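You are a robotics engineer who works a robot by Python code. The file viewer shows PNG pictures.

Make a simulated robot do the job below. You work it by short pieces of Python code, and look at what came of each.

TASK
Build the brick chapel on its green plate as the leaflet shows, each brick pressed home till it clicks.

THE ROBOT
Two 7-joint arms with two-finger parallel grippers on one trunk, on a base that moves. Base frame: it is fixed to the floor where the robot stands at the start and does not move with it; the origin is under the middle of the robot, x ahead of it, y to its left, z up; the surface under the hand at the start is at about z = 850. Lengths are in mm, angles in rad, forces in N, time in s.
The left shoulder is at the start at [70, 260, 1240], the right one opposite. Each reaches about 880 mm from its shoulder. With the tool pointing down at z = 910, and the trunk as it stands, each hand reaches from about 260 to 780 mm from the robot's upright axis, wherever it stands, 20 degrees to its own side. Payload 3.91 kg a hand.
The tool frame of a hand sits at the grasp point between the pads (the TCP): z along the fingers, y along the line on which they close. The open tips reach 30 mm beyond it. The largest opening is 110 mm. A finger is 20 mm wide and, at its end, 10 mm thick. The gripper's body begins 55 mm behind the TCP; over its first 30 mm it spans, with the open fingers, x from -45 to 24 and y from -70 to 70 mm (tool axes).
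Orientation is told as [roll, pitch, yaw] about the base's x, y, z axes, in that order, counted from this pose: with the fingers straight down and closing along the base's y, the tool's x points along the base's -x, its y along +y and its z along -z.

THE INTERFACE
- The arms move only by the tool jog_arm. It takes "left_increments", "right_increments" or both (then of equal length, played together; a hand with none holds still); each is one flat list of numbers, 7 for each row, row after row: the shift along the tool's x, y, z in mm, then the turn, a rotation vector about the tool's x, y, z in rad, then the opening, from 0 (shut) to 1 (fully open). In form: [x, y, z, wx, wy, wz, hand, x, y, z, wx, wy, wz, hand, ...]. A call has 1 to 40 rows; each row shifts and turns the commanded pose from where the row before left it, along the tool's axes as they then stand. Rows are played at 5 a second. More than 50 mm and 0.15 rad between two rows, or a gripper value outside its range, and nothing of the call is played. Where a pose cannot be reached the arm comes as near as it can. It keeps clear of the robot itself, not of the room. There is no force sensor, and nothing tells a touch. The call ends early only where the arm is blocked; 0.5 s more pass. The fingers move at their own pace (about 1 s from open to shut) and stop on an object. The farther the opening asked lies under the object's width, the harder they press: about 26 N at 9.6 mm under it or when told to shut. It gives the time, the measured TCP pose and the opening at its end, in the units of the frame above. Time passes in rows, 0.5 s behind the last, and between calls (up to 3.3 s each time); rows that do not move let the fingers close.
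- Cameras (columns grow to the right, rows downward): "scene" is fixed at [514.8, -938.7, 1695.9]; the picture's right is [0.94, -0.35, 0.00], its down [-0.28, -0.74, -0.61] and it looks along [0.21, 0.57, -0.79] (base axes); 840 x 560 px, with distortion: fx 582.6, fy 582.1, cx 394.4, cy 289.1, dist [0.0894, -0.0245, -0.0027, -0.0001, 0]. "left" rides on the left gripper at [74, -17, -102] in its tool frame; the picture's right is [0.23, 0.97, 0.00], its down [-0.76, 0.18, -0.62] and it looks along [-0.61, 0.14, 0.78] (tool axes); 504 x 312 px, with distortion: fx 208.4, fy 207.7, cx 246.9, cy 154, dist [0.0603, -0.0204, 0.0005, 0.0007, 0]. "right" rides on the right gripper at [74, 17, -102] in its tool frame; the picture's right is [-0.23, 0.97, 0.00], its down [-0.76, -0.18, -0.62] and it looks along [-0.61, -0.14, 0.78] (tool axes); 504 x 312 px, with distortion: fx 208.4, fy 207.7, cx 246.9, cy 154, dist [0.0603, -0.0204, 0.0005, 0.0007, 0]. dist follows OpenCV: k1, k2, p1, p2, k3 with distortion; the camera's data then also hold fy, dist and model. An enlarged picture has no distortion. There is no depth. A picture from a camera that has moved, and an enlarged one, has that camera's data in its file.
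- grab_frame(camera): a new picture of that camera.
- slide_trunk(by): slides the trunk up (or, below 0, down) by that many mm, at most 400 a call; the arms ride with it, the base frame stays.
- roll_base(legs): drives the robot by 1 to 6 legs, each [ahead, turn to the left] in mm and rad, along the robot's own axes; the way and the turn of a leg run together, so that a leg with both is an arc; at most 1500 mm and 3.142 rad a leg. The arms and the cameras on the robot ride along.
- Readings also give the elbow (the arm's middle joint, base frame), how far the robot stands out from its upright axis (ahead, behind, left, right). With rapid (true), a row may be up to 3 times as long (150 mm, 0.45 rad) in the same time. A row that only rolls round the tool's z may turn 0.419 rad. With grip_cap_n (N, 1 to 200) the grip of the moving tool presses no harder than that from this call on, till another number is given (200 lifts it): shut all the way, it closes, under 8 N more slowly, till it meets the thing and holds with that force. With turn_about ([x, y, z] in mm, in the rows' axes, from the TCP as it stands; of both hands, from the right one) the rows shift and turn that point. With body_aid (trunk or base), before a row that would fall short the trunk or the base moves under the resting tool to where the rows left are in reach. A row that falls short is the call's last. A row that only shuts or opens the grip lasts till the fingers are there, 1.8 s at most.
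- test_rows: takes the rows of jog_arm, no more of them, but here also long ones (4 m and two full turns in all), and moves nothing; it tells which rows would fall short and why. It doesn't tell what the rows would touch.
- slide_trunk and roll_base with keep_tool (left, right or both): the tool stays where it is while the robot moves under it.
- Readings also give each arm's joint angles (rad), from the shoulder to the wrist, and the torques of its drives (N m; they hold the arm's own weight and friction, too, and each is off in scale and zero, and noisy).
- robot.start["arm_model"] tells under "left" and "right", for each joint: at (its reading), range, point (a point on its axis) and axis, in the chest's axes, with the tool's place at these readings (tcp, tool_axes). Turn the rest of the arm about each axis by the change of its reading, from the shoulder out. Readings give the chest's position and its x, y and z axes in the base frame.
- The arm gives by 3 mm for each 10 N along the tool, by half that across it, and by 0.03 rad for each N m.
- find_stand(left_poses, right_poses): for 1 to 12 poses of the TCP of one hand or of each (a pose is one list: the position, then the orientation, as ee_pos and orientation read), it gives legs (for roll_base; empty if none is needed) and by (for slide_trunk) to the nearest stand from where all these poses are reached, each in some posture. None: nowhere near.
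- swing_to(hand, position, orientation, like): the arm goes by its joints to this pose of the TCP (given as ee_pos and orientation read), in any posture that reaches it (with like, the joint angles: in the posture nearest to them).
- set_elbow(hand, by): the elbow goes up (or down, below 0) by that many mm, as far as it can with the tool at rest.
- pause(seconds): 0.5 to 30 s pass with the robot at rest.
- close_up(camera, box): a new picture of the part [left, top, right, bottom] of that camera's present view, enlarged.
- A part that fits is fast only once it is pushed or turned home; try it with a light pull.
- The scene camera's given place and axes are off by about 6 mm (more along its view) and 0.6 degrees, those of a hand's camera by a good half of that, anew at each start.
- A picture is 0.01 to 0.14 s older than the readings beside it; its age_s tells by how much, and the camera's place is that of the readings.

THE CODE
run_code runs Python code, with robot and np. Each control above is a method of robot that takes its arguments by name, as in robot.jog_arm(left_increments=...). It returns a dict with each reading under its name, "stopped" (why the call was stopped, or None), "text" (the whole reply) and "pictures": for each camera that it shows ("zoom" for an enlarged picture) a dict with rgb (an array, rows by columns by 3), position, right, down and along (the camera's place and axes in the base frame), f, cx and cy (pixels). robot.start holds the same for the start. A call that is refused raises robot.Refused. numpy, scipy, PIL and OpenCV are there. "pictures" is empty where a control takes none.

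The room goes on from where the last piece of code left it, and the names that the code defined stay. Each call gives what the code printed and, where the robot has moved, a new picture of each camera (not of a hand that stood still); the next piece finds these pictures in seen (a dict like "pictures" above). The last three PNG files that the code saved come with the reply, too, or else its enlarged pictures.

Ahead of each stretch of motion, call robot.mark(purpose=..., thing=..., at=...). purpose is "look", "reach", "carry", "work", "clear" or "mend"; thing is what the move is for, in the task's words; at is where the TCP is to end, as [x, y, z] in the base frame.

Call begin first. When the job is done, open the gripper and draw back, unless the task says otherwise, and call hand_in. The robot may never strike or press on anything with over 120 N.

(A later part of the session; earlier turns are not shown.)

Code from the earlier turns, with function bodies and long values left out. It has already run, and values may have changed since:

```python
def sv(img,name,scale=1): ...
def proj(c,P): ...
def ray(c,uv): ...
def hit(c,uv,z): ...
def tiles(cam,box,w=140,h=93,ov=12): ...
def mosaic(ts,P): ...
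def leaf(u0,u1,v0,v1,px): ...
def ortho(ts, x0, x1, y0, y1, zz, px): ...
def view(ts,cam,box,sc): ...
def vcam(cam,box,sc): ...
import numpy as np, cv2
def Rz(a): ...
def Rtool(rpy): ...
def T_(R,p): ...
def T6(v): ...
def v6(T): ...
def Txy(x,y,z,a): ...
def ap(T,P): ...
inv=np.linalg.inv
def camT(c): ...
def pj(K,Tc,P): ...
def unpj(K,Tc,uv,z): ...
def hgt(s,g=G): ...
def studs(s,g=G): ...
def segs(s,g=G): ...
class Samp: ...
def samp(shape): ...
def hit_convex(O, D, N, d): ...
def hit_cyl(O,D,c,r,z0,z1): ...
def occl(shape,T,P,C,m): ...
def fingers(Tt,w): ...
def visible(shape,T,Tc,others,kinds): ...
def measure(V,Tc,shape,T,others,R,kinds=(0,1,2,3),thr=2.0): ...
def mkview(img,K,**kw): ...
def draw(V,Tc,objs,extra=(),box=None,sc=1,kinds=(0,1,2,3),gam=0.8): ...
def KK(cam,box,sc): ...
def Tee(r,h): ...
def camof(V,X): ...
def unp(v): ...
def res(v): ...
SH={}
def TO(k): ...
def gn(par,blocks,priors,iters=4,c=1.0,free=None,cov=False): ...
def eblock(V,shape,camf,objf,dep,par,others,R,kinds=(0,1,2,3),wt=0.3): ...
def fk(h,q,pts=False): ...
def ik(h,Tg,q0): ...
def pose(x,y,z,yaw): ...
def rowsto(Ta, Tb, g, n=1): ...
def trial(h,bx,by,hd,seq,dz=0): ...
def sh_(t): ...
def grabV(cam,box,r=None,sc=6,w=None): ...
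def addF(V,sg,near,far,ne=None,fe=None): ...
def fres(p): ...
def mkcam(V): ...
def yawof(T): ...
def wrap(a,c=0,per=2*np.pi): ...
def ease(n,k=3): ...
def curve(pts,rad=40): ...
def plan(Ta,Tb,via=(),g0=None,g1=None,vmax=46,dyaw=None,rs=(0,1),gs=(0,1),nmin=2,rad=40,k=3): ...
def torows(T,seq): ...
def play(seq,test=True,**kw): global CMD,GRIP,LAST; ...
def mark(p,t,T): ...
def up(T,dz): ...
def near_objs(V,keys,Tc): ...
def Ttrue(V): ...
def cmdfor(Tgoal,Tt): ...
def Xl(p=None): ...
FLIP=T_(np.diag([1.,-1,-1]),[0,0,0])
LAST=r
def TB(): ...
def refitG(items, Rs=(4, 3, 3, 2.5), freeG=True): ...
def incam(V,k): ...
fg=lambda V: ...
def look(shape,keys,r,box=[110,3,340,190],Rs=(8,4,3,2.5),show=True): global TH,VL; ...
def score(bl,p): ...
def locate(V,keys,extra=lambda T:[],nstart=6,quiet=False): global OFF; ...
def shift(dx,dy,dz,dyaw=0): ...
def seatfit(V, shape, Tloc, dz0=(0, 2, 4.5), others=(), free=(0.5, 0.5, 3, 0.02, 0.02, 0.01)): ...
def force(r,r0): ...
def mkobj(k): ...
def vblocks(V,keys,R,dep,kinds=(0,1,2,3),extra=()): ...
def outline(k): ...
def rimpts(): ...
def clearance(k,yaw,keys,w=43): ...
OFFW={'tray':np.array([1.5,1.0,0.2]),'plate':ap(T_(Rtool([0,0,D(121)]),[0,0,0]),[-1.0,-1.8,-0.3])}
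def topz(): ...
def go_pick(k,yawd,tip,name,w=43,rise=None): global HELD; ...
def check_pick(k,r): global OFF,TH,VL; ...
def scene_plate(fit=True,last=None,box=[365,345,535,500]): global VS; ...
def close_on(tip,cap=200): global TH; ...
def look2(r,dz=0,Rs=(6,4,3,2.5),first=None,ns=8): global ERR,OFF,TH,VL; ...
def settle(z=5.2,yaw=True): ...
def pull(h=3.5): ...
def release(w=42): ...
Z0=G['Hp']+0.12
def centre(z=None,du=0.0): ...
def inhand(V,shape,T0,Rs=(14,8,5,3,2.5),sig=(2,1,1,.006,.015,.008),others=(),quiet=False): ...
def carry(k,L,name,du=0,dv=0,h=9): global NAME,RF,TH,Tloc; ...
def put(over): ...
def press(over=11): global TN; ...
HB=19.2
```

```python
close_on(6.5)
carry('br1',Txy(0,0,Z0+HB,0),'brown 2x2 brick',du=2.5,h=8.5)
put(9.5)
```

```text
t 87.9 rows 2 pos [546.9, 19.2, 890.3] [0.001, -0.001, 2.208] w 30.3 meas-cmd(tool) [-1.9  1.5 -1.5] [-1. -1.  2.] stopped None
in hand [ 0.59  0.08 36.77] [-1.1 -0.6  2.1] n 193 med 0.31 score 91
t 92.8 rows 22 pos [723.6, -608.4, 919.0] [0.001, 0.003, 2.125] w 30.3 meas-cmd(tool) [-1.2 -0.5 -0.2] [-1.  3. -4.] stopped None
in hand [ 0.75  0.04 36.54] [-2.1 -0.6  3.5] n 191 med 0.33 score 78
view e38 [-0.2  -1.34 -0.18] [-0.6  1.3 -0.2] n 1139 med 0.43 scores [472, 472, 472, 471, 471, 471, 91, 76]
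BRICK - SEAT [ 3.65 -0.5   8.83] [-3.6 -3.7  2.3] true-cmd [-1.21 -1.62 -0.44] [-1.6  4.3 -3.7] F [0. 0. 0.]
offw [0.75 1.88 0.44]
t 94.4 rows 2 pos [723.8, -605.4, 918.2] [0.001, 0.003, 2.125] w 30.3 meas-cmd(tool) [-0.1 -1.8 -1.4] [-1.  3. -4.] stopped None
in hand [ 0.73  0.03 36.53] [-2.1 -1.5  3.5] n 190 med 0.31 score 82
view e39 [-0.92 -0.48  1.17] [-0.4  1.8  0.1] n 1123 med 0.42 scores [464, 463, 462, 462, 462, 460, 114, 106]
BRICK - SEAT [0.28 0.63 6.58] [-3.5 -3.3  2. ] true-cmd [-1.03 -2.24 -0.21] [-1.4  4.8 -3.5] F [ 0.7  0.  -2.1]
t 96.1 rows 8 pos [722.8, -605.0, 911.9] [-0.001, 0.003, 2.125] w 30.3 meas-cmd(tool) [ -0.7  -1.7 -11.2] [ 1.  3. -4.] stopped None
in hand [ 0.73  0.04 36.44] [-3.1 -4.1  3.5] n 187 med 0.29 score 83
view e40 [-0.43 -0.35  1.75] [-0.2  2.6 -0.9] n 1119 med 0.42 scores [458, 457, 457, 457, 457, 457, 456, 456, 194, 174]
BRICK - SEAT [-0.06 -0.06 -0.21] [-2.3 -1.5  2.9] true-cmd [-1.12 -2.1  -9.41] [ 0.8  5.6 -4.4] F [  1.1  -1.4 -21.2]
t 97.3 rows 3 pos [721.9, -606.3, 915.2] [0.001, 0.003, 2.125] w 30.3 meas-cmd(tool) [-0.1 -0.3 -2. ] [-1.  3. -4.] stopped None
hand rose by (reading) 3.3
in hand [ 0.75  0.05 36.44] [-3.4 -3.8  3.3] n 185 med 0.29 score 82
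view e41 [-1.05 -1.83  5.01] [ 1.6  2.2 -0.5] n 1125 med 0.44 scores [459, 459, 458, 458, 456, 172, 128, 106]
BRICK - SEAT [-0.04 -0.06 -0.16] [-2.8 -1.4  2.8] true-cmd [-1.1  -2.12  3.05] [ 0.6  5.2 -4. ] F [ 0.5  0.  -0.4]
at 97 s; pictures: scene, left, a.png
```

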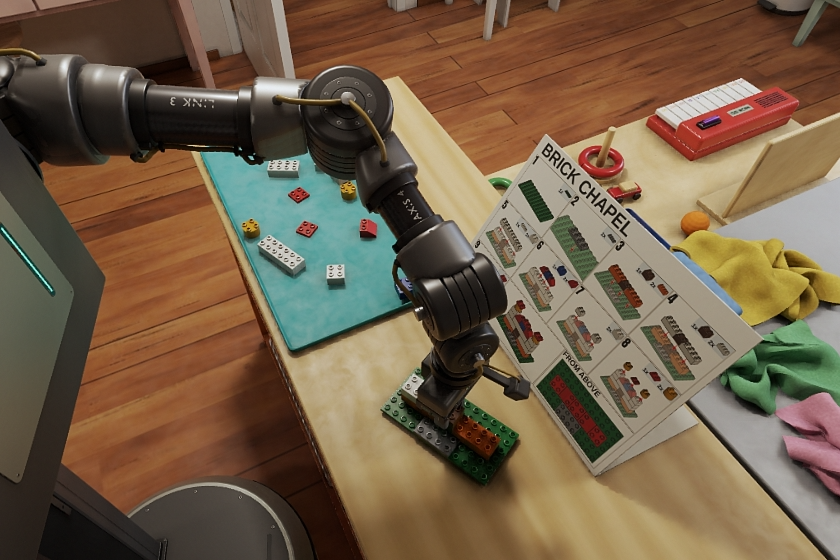

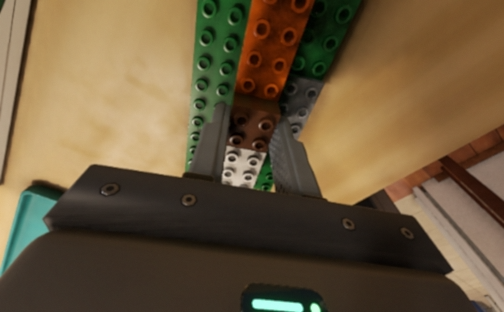

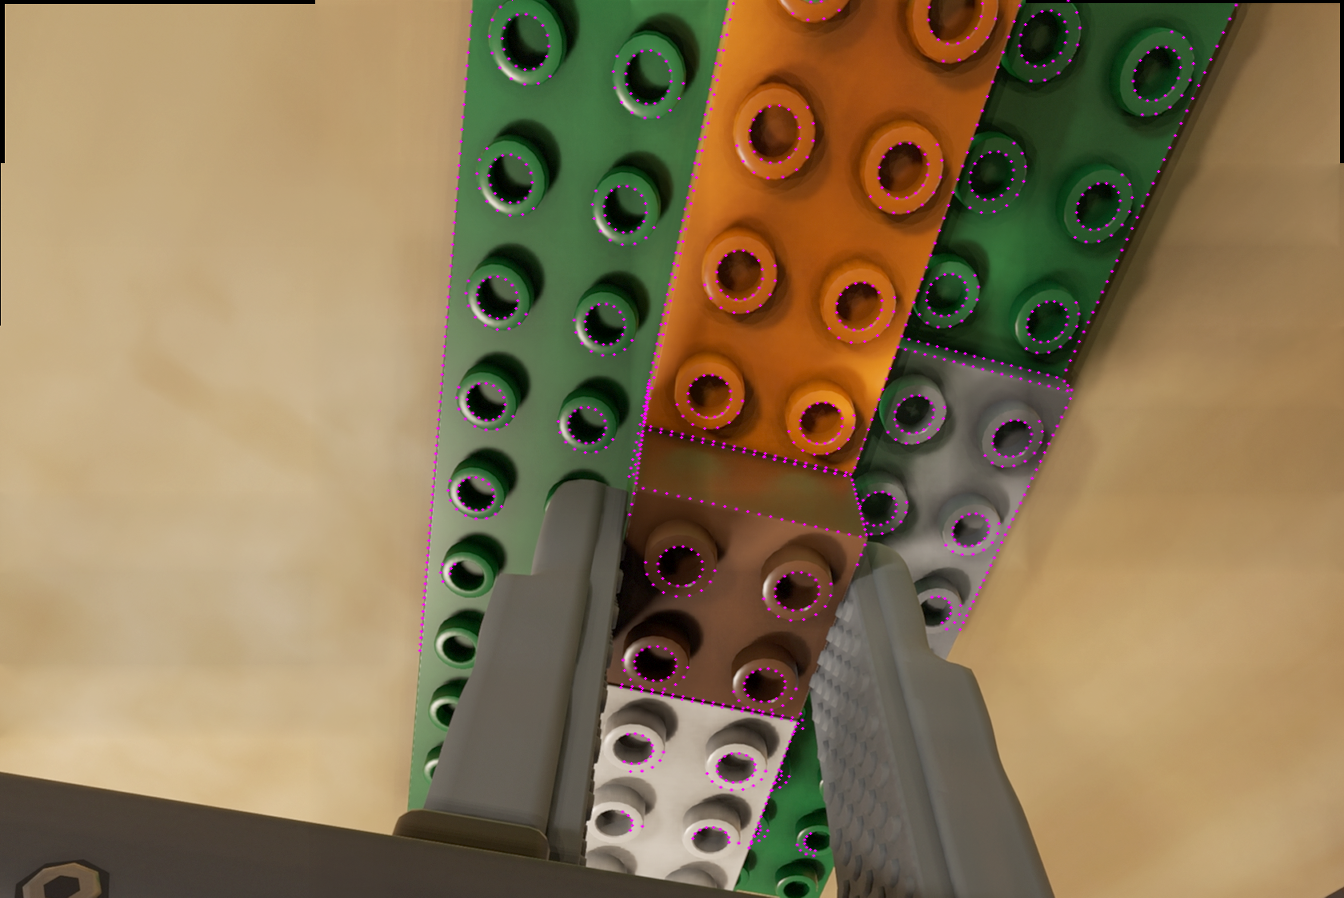

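```python
release()
go_pick('w24a',158.3,6,'white 2x4 brick')
scene_plate(last='br1')
```

```text
t 98.4 rows 3 pos [722.5, -605.6, 912.7] [0.001, 0.002, 2.125] w 41.2 meas-cmd(tool) [-0.3 -1.2 -2.7] [-1.  2. -4.] stopped None
t 103.0 rows 21 pos [628.4, 46.0, 890.7] [0.001, 0.001, 2.768] w 42.8 meas-cmd(tool) [-1.5 -2.  -1.9] [-1.  1. -6.] stopped None
view e42 [-0.03  0.12 -0.28] [ 1.1 -1.2  1.2] n 841 med 0.35 scores [409, 409, 408, 408, 165, 147]
in hand [ 0.33  0.47 36.95] [ 1.1 -1.9  5.6] n 417 med 0.29 score 206
offw [-0.69  2.32  2.15] tip over floor 6.3
plate [ 723.92  -605.608   -1.024] moved [ 0.474 -0.338 -0.001] med 0.28
piece - seat [-0.03 -0.01  0.15] [-0.1 -1.1  0.8] score 111 sd z 0.27
at 103 s; pictures: scene, left, a.png, b.png
```

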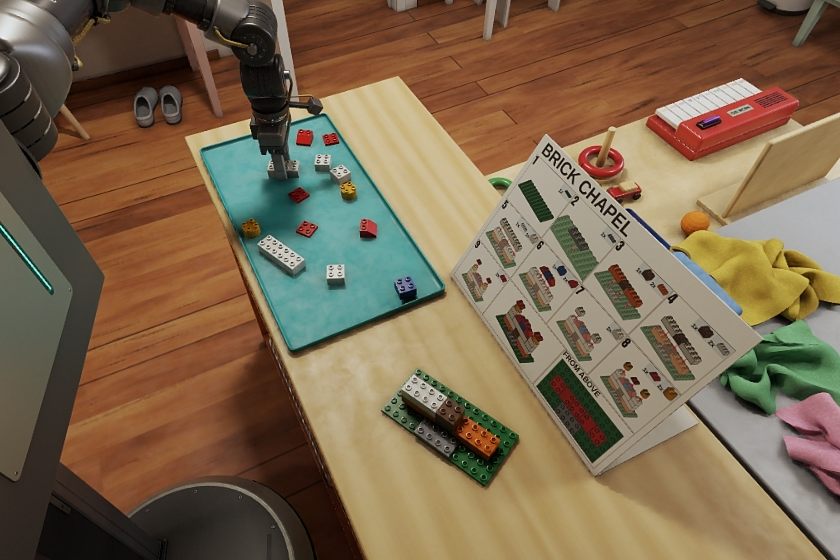

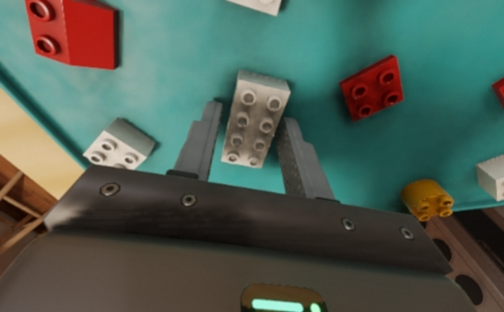

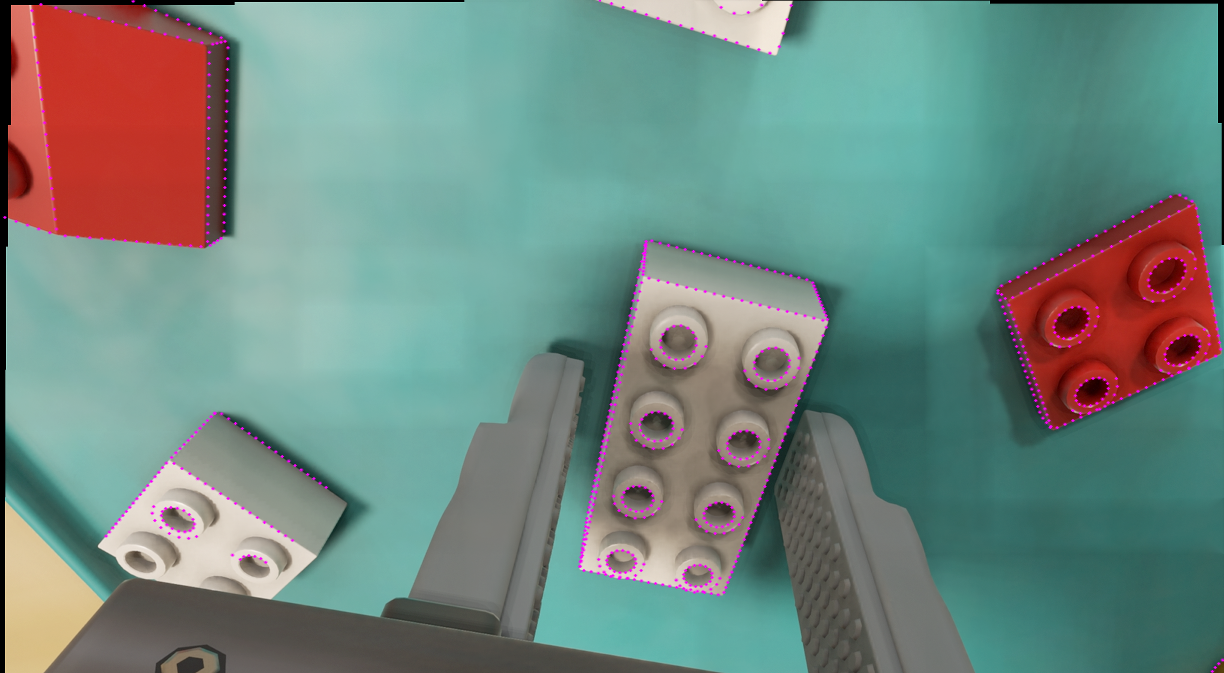

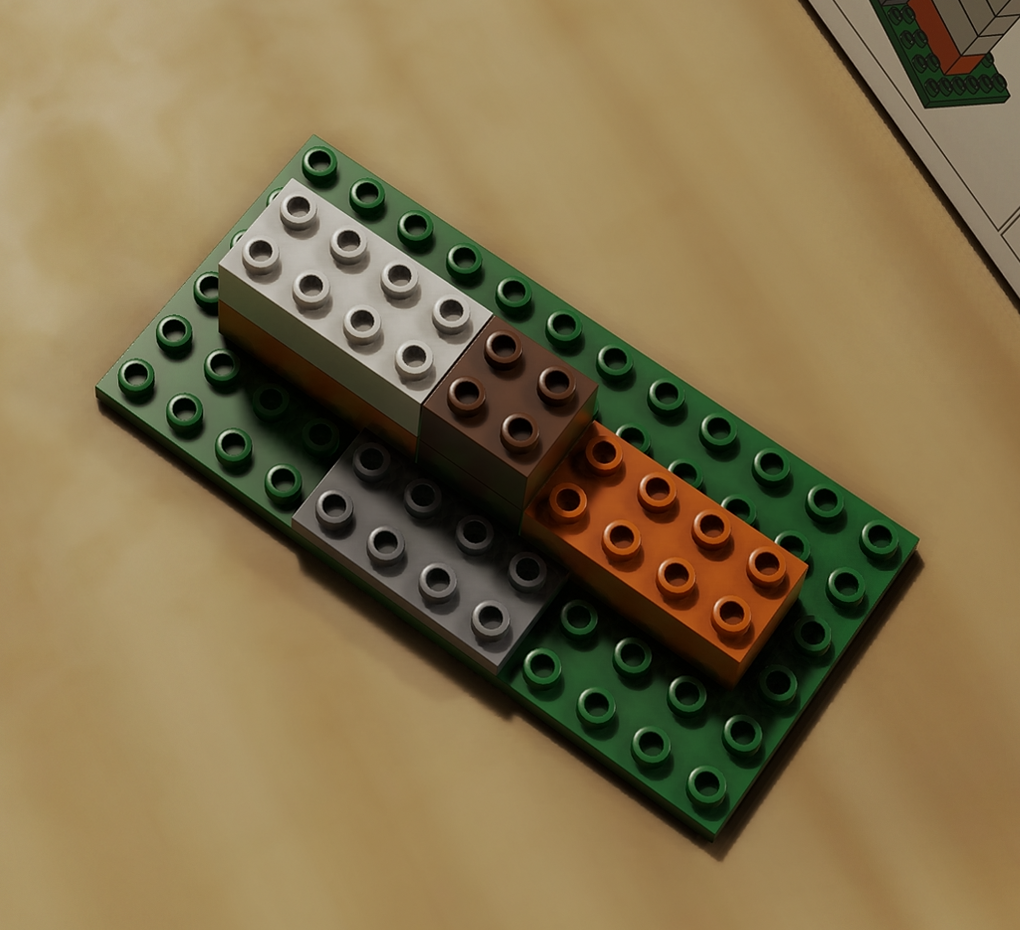

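```python
close_on(6)
carry('w24a',Txy(48,0,Z0+HB,0),'white 2x4 brick',du=2.2,h=8.5)
put(11.5)
```

```text
t 104.0 rows 1 pos [628.3, 45.1, 892.1] [0.001, 0.001, 2.768] w 30.6 meas-cmd(tool) [-1.2 -1.2 -3.3] [-1.  1. -6.] stopped None
in hand [-0.24 -0.06 37.02] [ 2.3 -4.9  0.6] n 322 med 0.28 score 147
t 109.0 rows 23 pos [750.9, -652.3, 921.8] [-0.006, 0.0, 2.119] w 30.6 meas-cmd(tool) [ 2.1 -0.5 -2.8] [ 6. -0. -0.] stopped None
in hand [-0.24 -0.09 37.  ] [ 1.9 -5.2  1.4] n 322 med 0.3 score 134
view e43 [-1.67 -2.06  1.  ] [-2.4  5.  -0.7] n 714 med 0.38 scores [292, 210, 205, 204, 195, 170, 134, 108]
BRICK - SEAT [ 4.02  0.78 10.19] [5.6 0.2 1.2] true-cmd [ 0.27 -2.32 -2.08] [ 3.6  5.  -2. ] F [0. 0. 0.]
offw [2.12 0.98 2.08]
t 110.6 rows 2 pos [748.7, -646.2, 918.4] [-0.004, 0.0, 2.12] w 30.6 meas-cmd(tool) [-0.3 -2.6 -2.8] [ 4. -0. -1.] stopped None
in hand [-0.25 -0.07 37.02] [ 1.4 -5.2  1.4] n 322 med 0.31 score 132
view e44 [ 0.29 -0.09  0.51] [-1.3  3.9 -1. ] n 766 med 0.46 scores [306, 306, 306, 306, 306, 147, 121, 89]
BRICK - SEAT [-0.25  0.3   6.95] [4.1 1.4 1.5] true-cmd [-0.04 -2.68 -2.25] [ 2.7  3.9 -2.4] F [-1.  -1.3  0.1]
t 112.3 rows 8 pos [748.0, -646.7, 911.2] [-0.008, 0.003, 2.121] w 30.6 meas-cmd(tool) [ -0.5  -2.  -14. ] [ 8.  3. -2.] stopped None
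in hand [-0.35 -0.02 36.88] [-1.8 -7.4  2. ] n 322 med 0.34 score 138
view e45 [ 0.74 -0.61  0.17] [-0.1 -1.1  2.7] n 738 med 0.47 scores [304, 304, 304, 299, 214, 183, 159, 150, 143, 62]
BRICK - SEAT [0.08 0.11 0.24] [ 6.1  5.5 -1.7] true-cmd [  0.21  -2.65 -13.84] [7.9 1.8 0.3] F [  1.   -3.1 -25.3]
t 113.4 rows 3 pos [748.0, -647.2, 913.5] [-0.006, 0.003, 2.123] w 30.6 meas-cmd(tool) [-0.1 -1.8 -1.8] [ 6.  3. -4.] stopped None
hand rose by (reading) 2.3
in hand [-0.32 -0.01 36.85] [-2.8 -7.1  1.9] n 322 med 0.38 score 129
view e46 [ 0.34 -0.88  2.43] [ 2.  -2.1  4.9] n 734 med 0.52 scores [299, 299, 299, 198, 180, 167, 148, 112]
BRICK - SEAT [0.1  0.11 0.31] [ 5.2  6.3 -1.8] true-cmd [ 0.24 -2.66  0.62] [8.  0.9 0.5] F [-1.1  1.7  2.9]
at 113 s; pictures: scene, left, a.png
```

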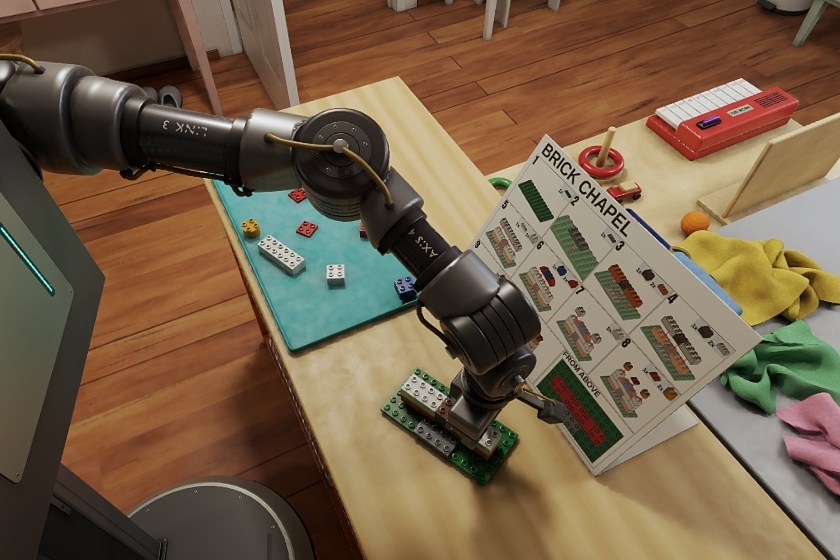

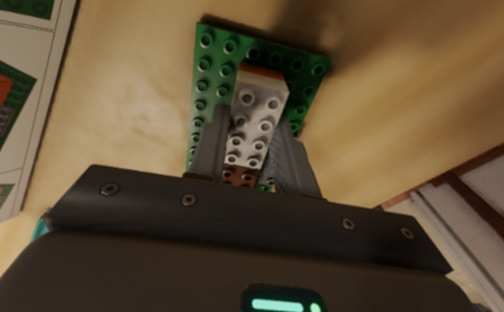

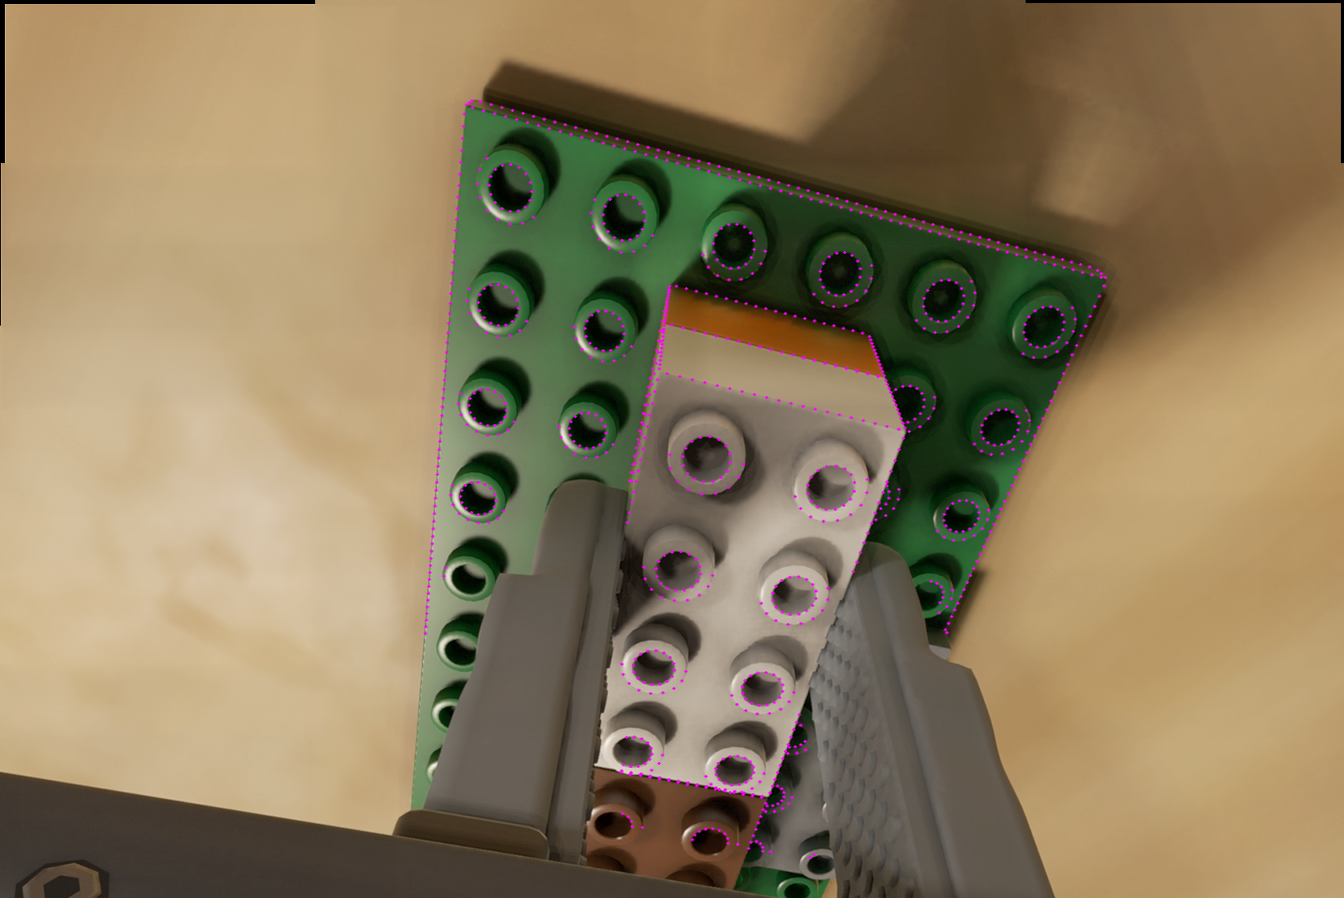

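```python
def setoff(u): OFFW['plate']=TB()[:3,:3]@np.array([-1.5+0.018*u,2.1,0.6+0.01*u])
release()
go_pick('w22d',163.1,6,'white 2x2 brick')
scene_plate(last='w24a')
```

```text
t 115.3 rows 3 pos [749.0, -648.5, 911.4] [-0.002, -0.004, 2.117] w 41.5 meas-cmd(tool) [ 1.5 -2.  -2.9] [ 2. -4.  2.] stopped None
t 118.7 rows 15 pos [647.0, -270.6, 892.4] [0.004, 0.001, 2.85] w 42.6 meas-cmd(tool) [-0.  -1.7 -3.7] [-4.  1. -4.] stopped None
view e47 [-0.36 -1.48  1.41] [-1.  -0.7 -0.1] n 354 med 0.42 scores [173, 173, 173, 173, 173, 107]
in hand [-0.79  1.2  36.94] [4.1 0.8 5.9] n 255 med 0.38 score 127
offw [0.53 3.12 2.28] tip over floor 6.29
plate [ 722.644 -605.722   -1.023] moved [-1.276 -0.114  0.   ] med 0.28
piece - seat [ 0.01 -0.01 -0.06] [ 0.6 -0.6  1. ] score 243 sd z 0.24
at 119 s; pictures: scene, left, a.png, b.png
```

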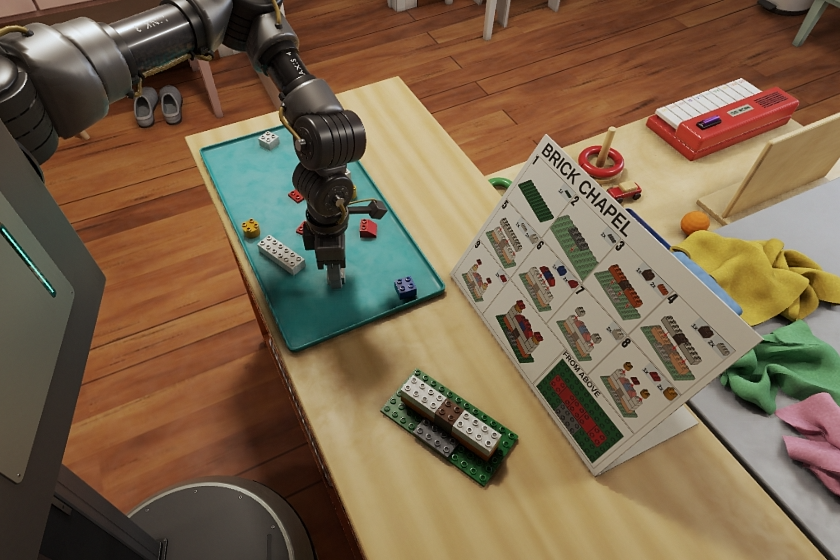

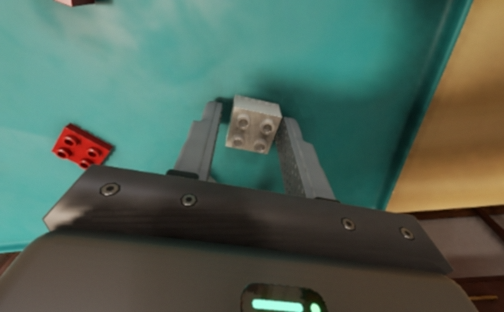

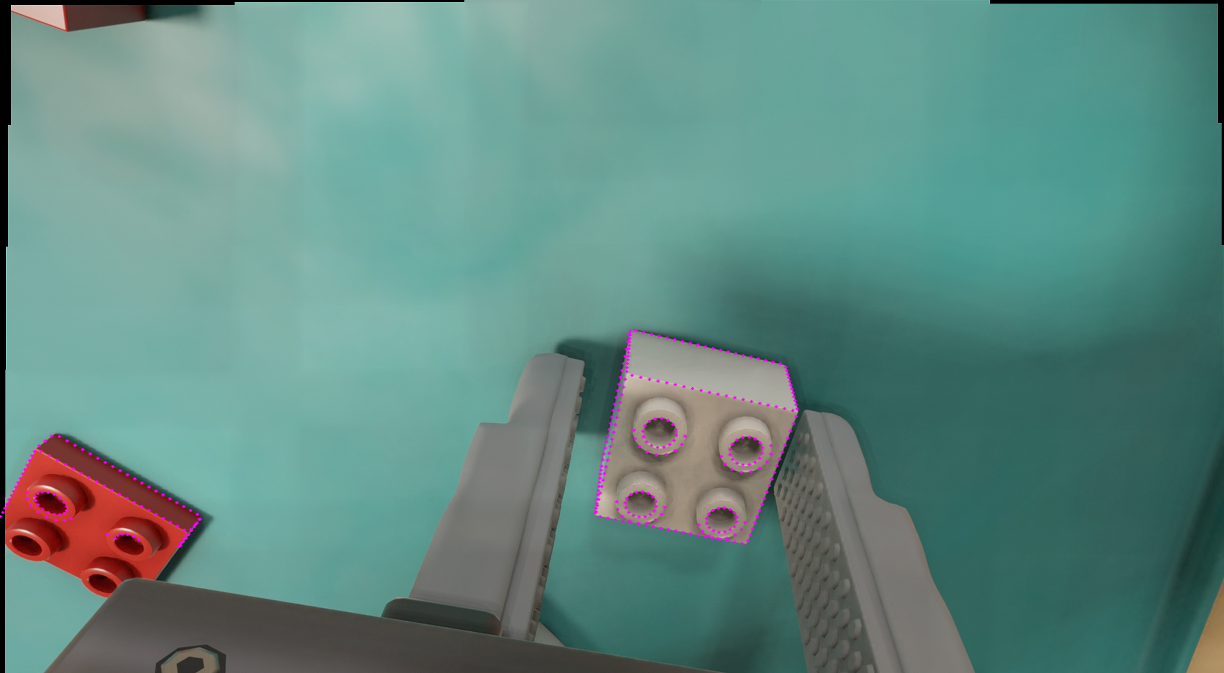

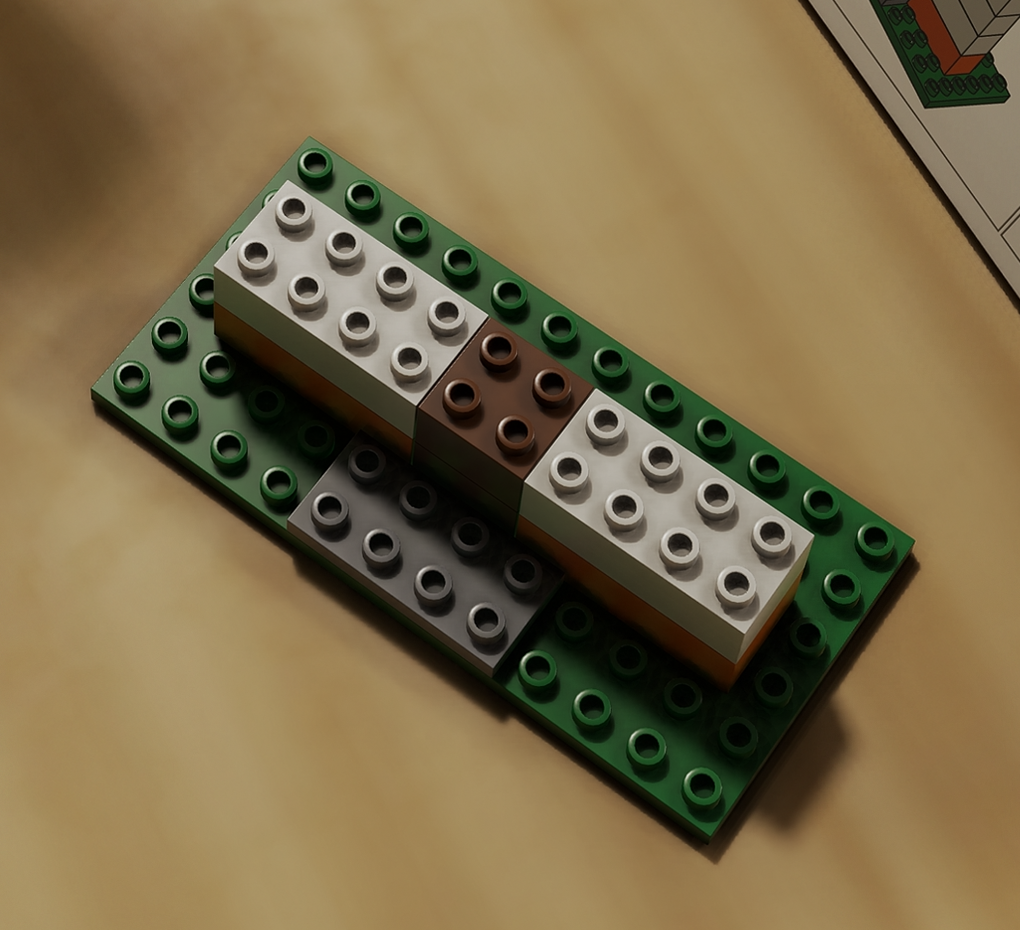

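```python
def put(over,h=2.5):
    if np.hypot(*ERR[:2])>1.2 or abs(ERR[5])*SH[HELD][1]*8>0.35: centre(6.8,0.1)
    assert np.hypot(*ERR[:2])<1.2, 'off'
    press(over)
    assert abs(ERR[2])<0.6 and np.hypot(*ERR[:2])<0.5, 'not home'
    z=ERR[2]; pull(h)
    assert abs(ERR[2]-z)<0.4, 'came loose'
close_on(6); setoff(-64)
carry('w22d',Txy(-64,0,Z0+2*HB,0),'white 2x2 brick',h=8)
put(9.5)
```

```text
t 119.9 rows 1 pos [646.6, -270.5, 892.4] [0.004, 0.001, 2.85] w 30.6 meas-cmd(tool) [-0.4 -1.6 -3.7] [-4.  1. -4.] stopped None
in hand [-1.43 -0.13 36.67] [ 1.4 -6.4 12.9] n 189 med 0.46 score 80
t 123.2 rows 14 pos [690.8, -553.5, 940.5] [-0.004, 0.004, 2.136] w 30.6 meas-cmd(tool) [-1.  -2.2 -2.7] [ 4.  4. -5.] stopped None
in hand [-1.48 -0.11 36.79] [ 0.2  2.1 12.2] n 189 med 0.47 score 79
view e48 [-0.19 -0.13  1.28] [-0.8  1.5 -2.6] n 1132 med 0.46 scores [471, 471, 471, 287, 249, 245, 195, 194]
BRICK - SEAT [1.44 0.06 9.5 ] [ 3.5 -7.6  7.9] true-cmd [-1.11 -2.04 -1.58] [ 3.2  5.5 -7.3] F [0. 0. 0.]
offw [1.14 2.02 1.58]
t 124.8 rows 2 pos [689.1, -553.3, 938.9] [-0.004, 0.004, 2.136] w 30.6 meas-cmd(tool) [-0.7 -0.9 -3.8] [ 4.  4. -5.] stopped None
in hand [-1.66  0.05 37.04] [-3.4 -0.2 13.3] n 191 med 0.35 score 79
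view e49 [-0.27 -1.49  1.72] [-0.8  1.8 -2.7] n 1093 med 0.45 scores [459, 458, 314, 283, 264, 226, 121, 90]
BRICK - SEAT [0.04 0.19 7.02] [-0.1 -5.6  6.9] true-cmd [-0.99 -2.39 -2.05] [ 3.2  5.8 -7.3] F [-0.7 -0.8 -0.5]
t 126.5 rows 8 pos [689.9, -553.9, 930.0] [-0.007, 0.006, 2.134] w 30.6 meas-cmd(tool) [  0.3  -1.4 -11.4] [ 7.  6. -3.] stopped None
in hand [-1.83  0.14 37.14] [-7.2 -6.4 12. ] n 189 med 0.41 score 74
view e50 [-1.43 -0.65  0.26] [-0.8  1.6 -2.4] n 1075 med 0.46 scores [438, 438, 438, 438, 438, 438, 437, 411, 249, 215]
BRICK - SEAT [-0.27 -0.28 -0.54] [-1.  -1.2  5.9] true-cmd [ -1.18  -2.09 -11.12] [ 6.2  7.6 -5.1] F [ -2.2  -3.  -21.2]
t 127.5 rows 3 pos [689.8, -554.3, 933.2] [-0.001, -0.001, 2.136] w 30.6 meas-cmd(tool) [ 0.5 -1.1 -2.6] [ 1. -1. -5.] stopped None
hand rose by (reading) 3.2
in hand [-1.87  0.22 37.18] [-9.7 -7.6 10.7] n 188 med 0.41 score 75
view e51 [-1.69 -1.01  3.38] [5.  8.9 0.5] n 1074 med 0.47 scores [435, 435, 312, 238, 235, 212, 80, 78]
BRICK - SEAT [-0.29 -0.3  -0.49] [-3.6 -0.3  6.4] true-cmd [-1.16 -2.15  0.79] [ 6.   7.9 -4.2] F [ 0.3 -0.7  1.9]
at 127 s; pictures: scene, left, a.png
```

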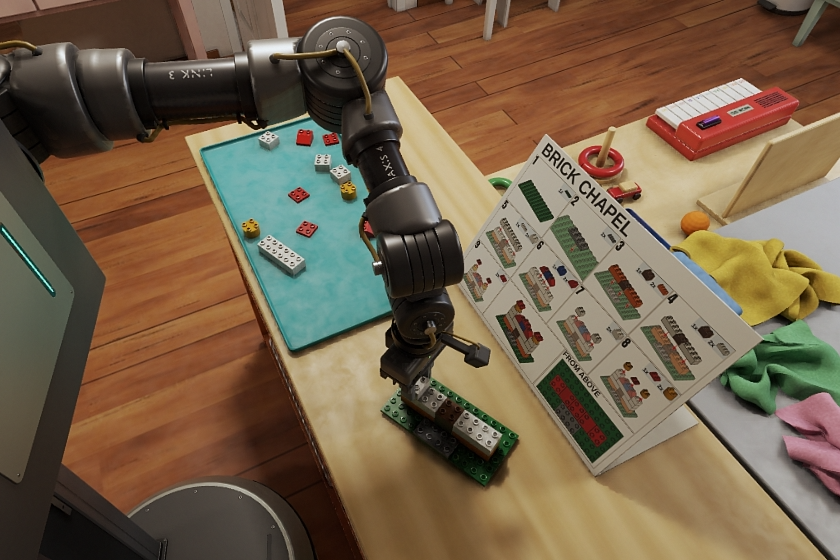

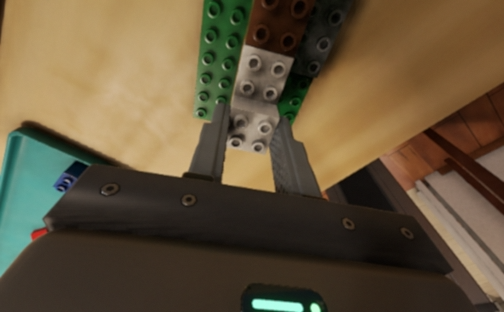

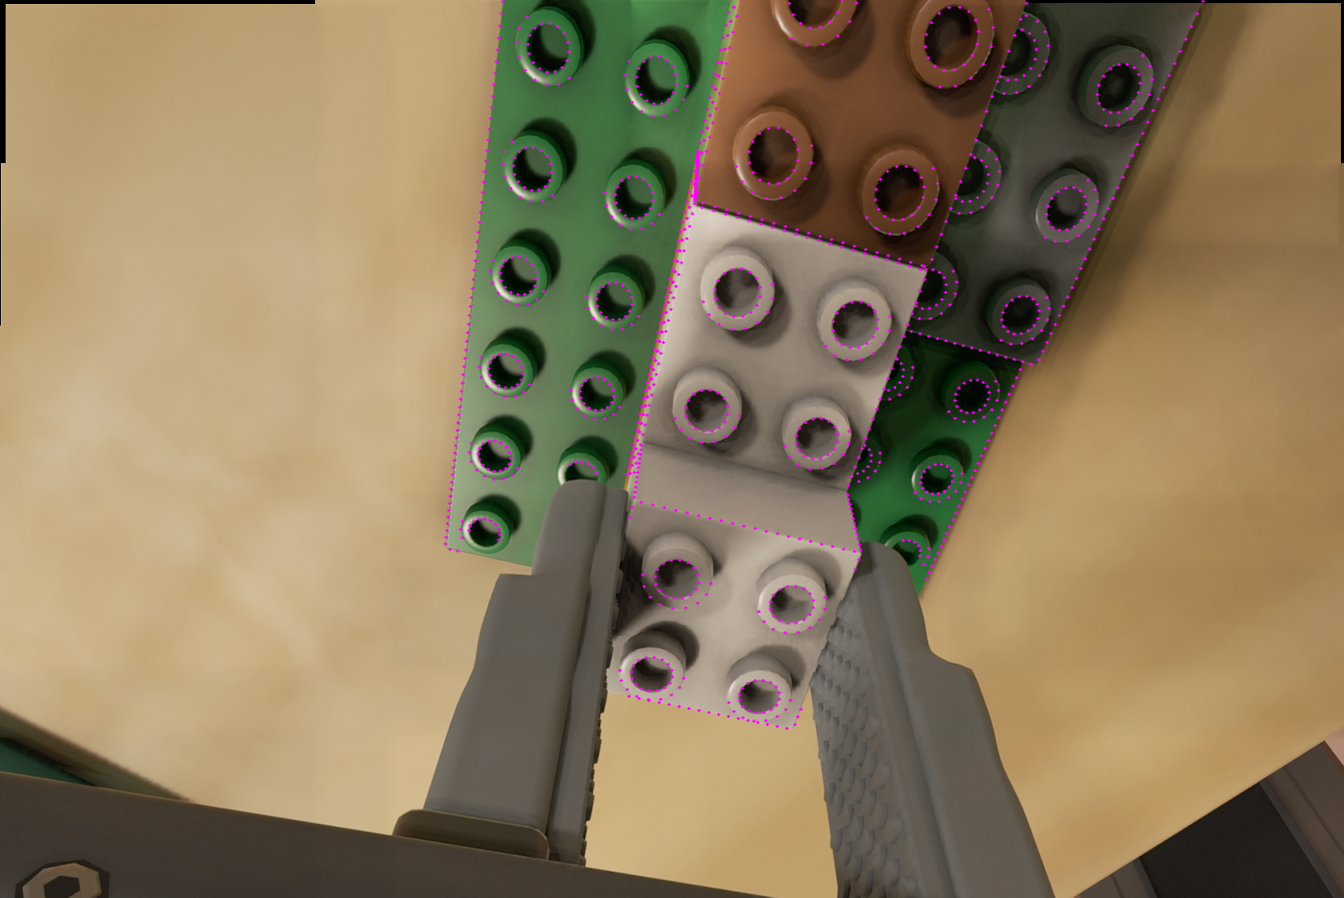

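```python
def inhand(V,shape,T0,Rs=(14,8,5,3,2.5),sig=None,others=(),quiet=False):
    Xc=Xl(); ex=fingers(np.eye(4),V['w'])+list(others); best=None
    Rr=np.eye(4); 
    if (T0@inv(FLIP))[0,0]<0: Rr=Txy(0,0,0,np.pi)   # slope turned the other way
    h0=v6(T0@inv(FLIP@Rr)); objf=lambda p:T6(p['h'])@FLIP@Rr
    if sig is None and V['w']<33:
        m=np.array([h0[0],-0.07,h0[2],0.002,h0[4],0.004]); sg=np.array([2,0.06,1,0.003,0.008,0.002])
        if shape[0]=='round': m[5]=h0[5]; sg[5]=0.05; sg[3]=0.005
    else: m=h0; sg=np.array(sig if sig is not None else (2,1,1,.006,.015,.008))
    for RR,s0 in [((3,2.5,2.5),np.zeros(6)),(Rs,np.zeros(6))]+[((5,3,2.5),np.r_[dx,0,dz,0,0,0]) for dx,dz in ((.6,0),(-.6,0),(0,.8),(0,-.8),(.5,-.9),(-.5,.9))]:
        p={'h':m+s0}
        for R in RR:
            b=eblock(V,shape,lambda p:Xc,objf,['h'],p,ex,R,(0,1,2,3))
            gn(p,[b],{'h':(m,sg)},3,R/3.2)
        sc=score([b],p)-0.5*(((p['h']-m)/sg)**2).sum()*0.3
        if best is None or sc>best[0]: best=(sc,p,b)
    sc,p,b=best
    T=objf(p); r=b[0](p); v=p['h']; print('in hand',v[:3].round(2),(v[3:]*1000).round(1),'n',len(r),'med',np.median(abs(r)).round(2),'score',int(sc))
    return T
TH=T6(np.r_[-1.45,-0.1,36.7,0,0,0])@FLIP
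look2(LAST,ns=2)
release()
go_pick('w26',118.9,6,'white 2x6 brick')
scene_plate(last='w22d')
```

```text
in hand [-1.44 -0.08 36.69] [0.1 1.  5. ] n 180 med 0.62 score 65
view e52 [-1.69 -1.01  3.38] [5.  8.9 0.5] n 1072 med 0.47 scores [435, 238]
BRICK - SEAT [0.13 0.   0.  ] [ 6.3 -8.8 12. ] true-cmd [-1.16 -2.15  0.79] [ 6.   7.9 -4.2] F [ 0.3 -0.7  1.9]
t 128.5 rows 3 pos [690.2, -553.9, 931.1] [-0.003, 0.001, 2.136] w 41.6 meas-cmd(tool) [ 0.4 -1.7 -3.2] [ 3.  1. -5.] stopped None
t 132.1 rows 15 pos [564.0, -190.5, 891.2] [0.001, -0.002, 2.084] w 42.0 meas-cmd(tool) [ 0.1  0.6 -2.6] [-1. -2. -8.] stopped None
view e53 [-1.07 -1.26 -0.25] [-2.7  2.2  1.2] n 739 med 0.42 scores [300, 300, 300, 299, 297, 191]
in hand [-1.26 -0.73 37.41] [ 3.3 -0.3  7.5] n 519 med 0.32 score 224
offw [0.05 1.19 2.88] tip over floor 6.76
plate [ 723.686 -605.639   -1.021] moved [1.041 0.083 0.002] med 0.29
piece - seat [-0.05 -0.03  0.01] [ 0.4 -3.   1.3] score 146 sd z 0.24
at 132 s; pictures: scene, left, a.png, b.png
```

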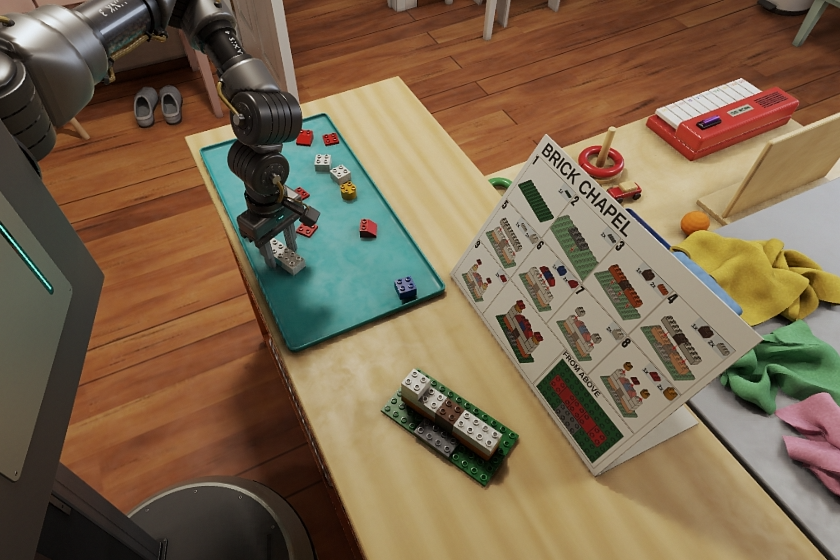

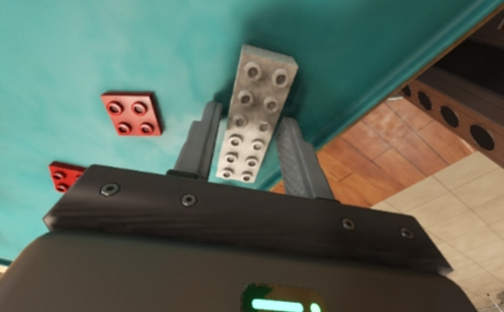

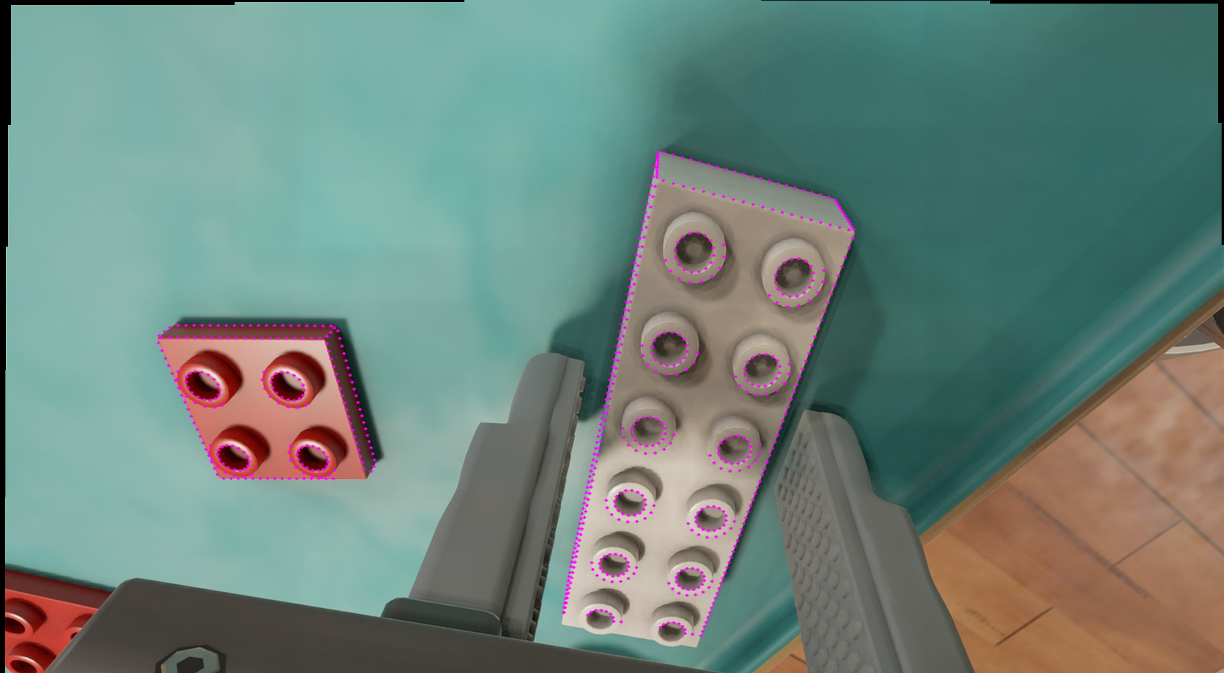

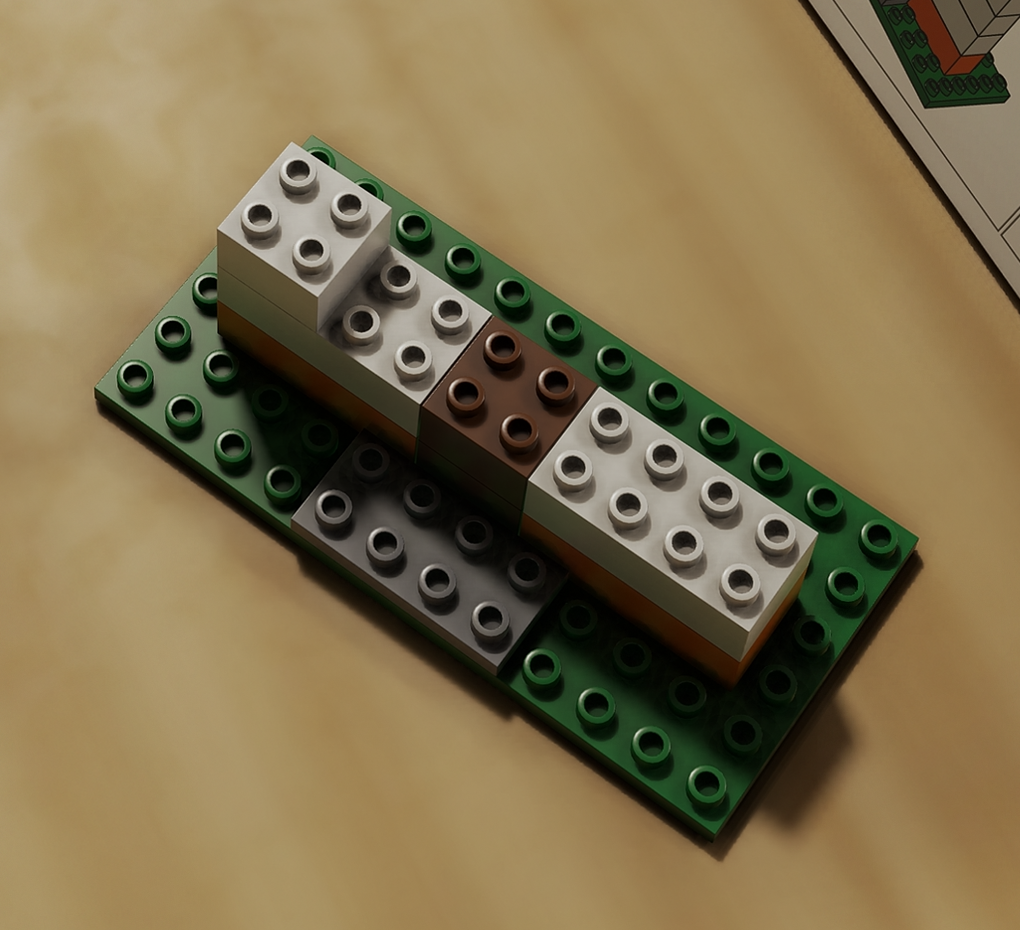

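```python
def inhand(V,shape,T0,Rs=(14,8,5,3,2.5),sig=None,others=(),quiet=False):
    Xc=Xl(); ex=fingers(np.eye(4),V['w'])+list(others); best=None
    Rr=np.eye(4)
    if (T0@inv(FLIP))[0,0]<0: Rr=Txy(0,0,0,np.pi)   # slope turned the other way
    h0=v6(T0@inv(FLIP@Rr)); objf=lambda p:T6(p['h'])@FLIP@Rr
    if sig is None and V['w']<33:
        m=np.array([h0[0],-0.07,h0[2],0.002,h0[4],0.005]); sg=np.array([2,0.1,1,0.004,0.008,0.008])
        if shape[0]=='round': m[5]=h0[5]; sg[5]=0.05; sg[3]=0.005
    else: m=h0; sg=np.array(sig if sig is not None else (2,1,1,.006,.015,.008))
    for RR,s0 in [((3,2.5,2.5),np.zeros(6)),(Rs,np.zeros(6))]+[((5,3,2.5),np.r_[dx,0,dz,0,0,0]) for dx,dz in ((.6,0),(-.6,0),(0,.8),(0,-.8),(.5,-.9),(-.5,.9))]:
        p={'h':m+s0}
        for R in RR:
            b=eblock(V,shape,lambda p:Xc,objf,['h'],p,ex,R,(0,1,2,3))
            gn(p,[b],{'h':(m,sg)},3,R/3.2)
        sc=score([b],p)-0.5*(((p['h']-m)/sg)**2).sum()*0.3
        if best is None or sc>best[0]: best=(sc,p,b)
    sc,p,b=best
    T=objf(p); r=b[0](p); v=p['h']; print('in hand',v[:3].round(2),(v[3:]*1000).round(1),'n',len(r),'med',np.median(abs(r)).round(2),'score',int(sc))
    return T
close_on(6.5); setoff(0)
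carry('w26',Txy(0,0,Z0+2*HB,0),'white 2x6 brick',du=2.8,h=8.5)
centre(6.8,0.1)
```

```text
t 132.9 rows 2 pos [564.8, -188.2, 892.3] [0.001, -0.004, 2.084] w 30.6 meas-cmd(tool) [-0.3 -0.4 -4. ] [-1. -4. -8.] stopped None
in hand [ 0.   -0.07 37.36] [ 3.3 -0.9  5.4] n 408 med 0.42 score 147
t 136.6 rows 17 pos [726.0, -610.0, 940.5] [-0.005, 0.005, 2.127] w 30.6 meas-cmd(tool) [ 0.7 -1.7 -2.1] [ 5.  5. -1.] stopped None
in hand [-0.04 -0.06 37.42] [ 3.4 -0.8  6.1] n 405 med 0.48 score 143
view e54 [-0.28 -1.08  0.65] [-1.7  0.9 -0.7] n 836 med 0.49 scores [320, 309, 309, 309, 256, 244, 199, 164]
BRICK - SEAT [4.47 0.96 9.3 ] [ 4.7 -4.1  1.2] true-cmd [ 0.08 -2.89 -1.47] [ 1.3  4.9 -1.9] F [0. 0. 0.]
offw [2.5  1.46 1.47]
t 138.2 rows 2 pos [721.9, -605.7, 938.7] [-0.003, 0.005, 2.127] w 30.6 meas-cmd(tool) [-0.8 -1.5 -2.8] [ 3.  5. -1.] stopped None
in hand [-0.02 -0.06 37.43] [ 2.1 -0.   5.7] n 404 med 0.45 score 144
view e55 [ 0.3  -1.46  1.37] [-2.1  0.2  0. ] n 943 med 0.5 scores [357, 357, 357, 356, 355, 266, 265, 152]
BRICK - SEAT [-0.41  0.01  6.79] [ 3.1 -5.2  0.8] true-cmd [-0.46 -2.91 -1.47] [ 0.9  5.2 -1.1] F [ 0.4 -0.4 -2. ]
at 138 s; pictures: scene, left, a.png
```

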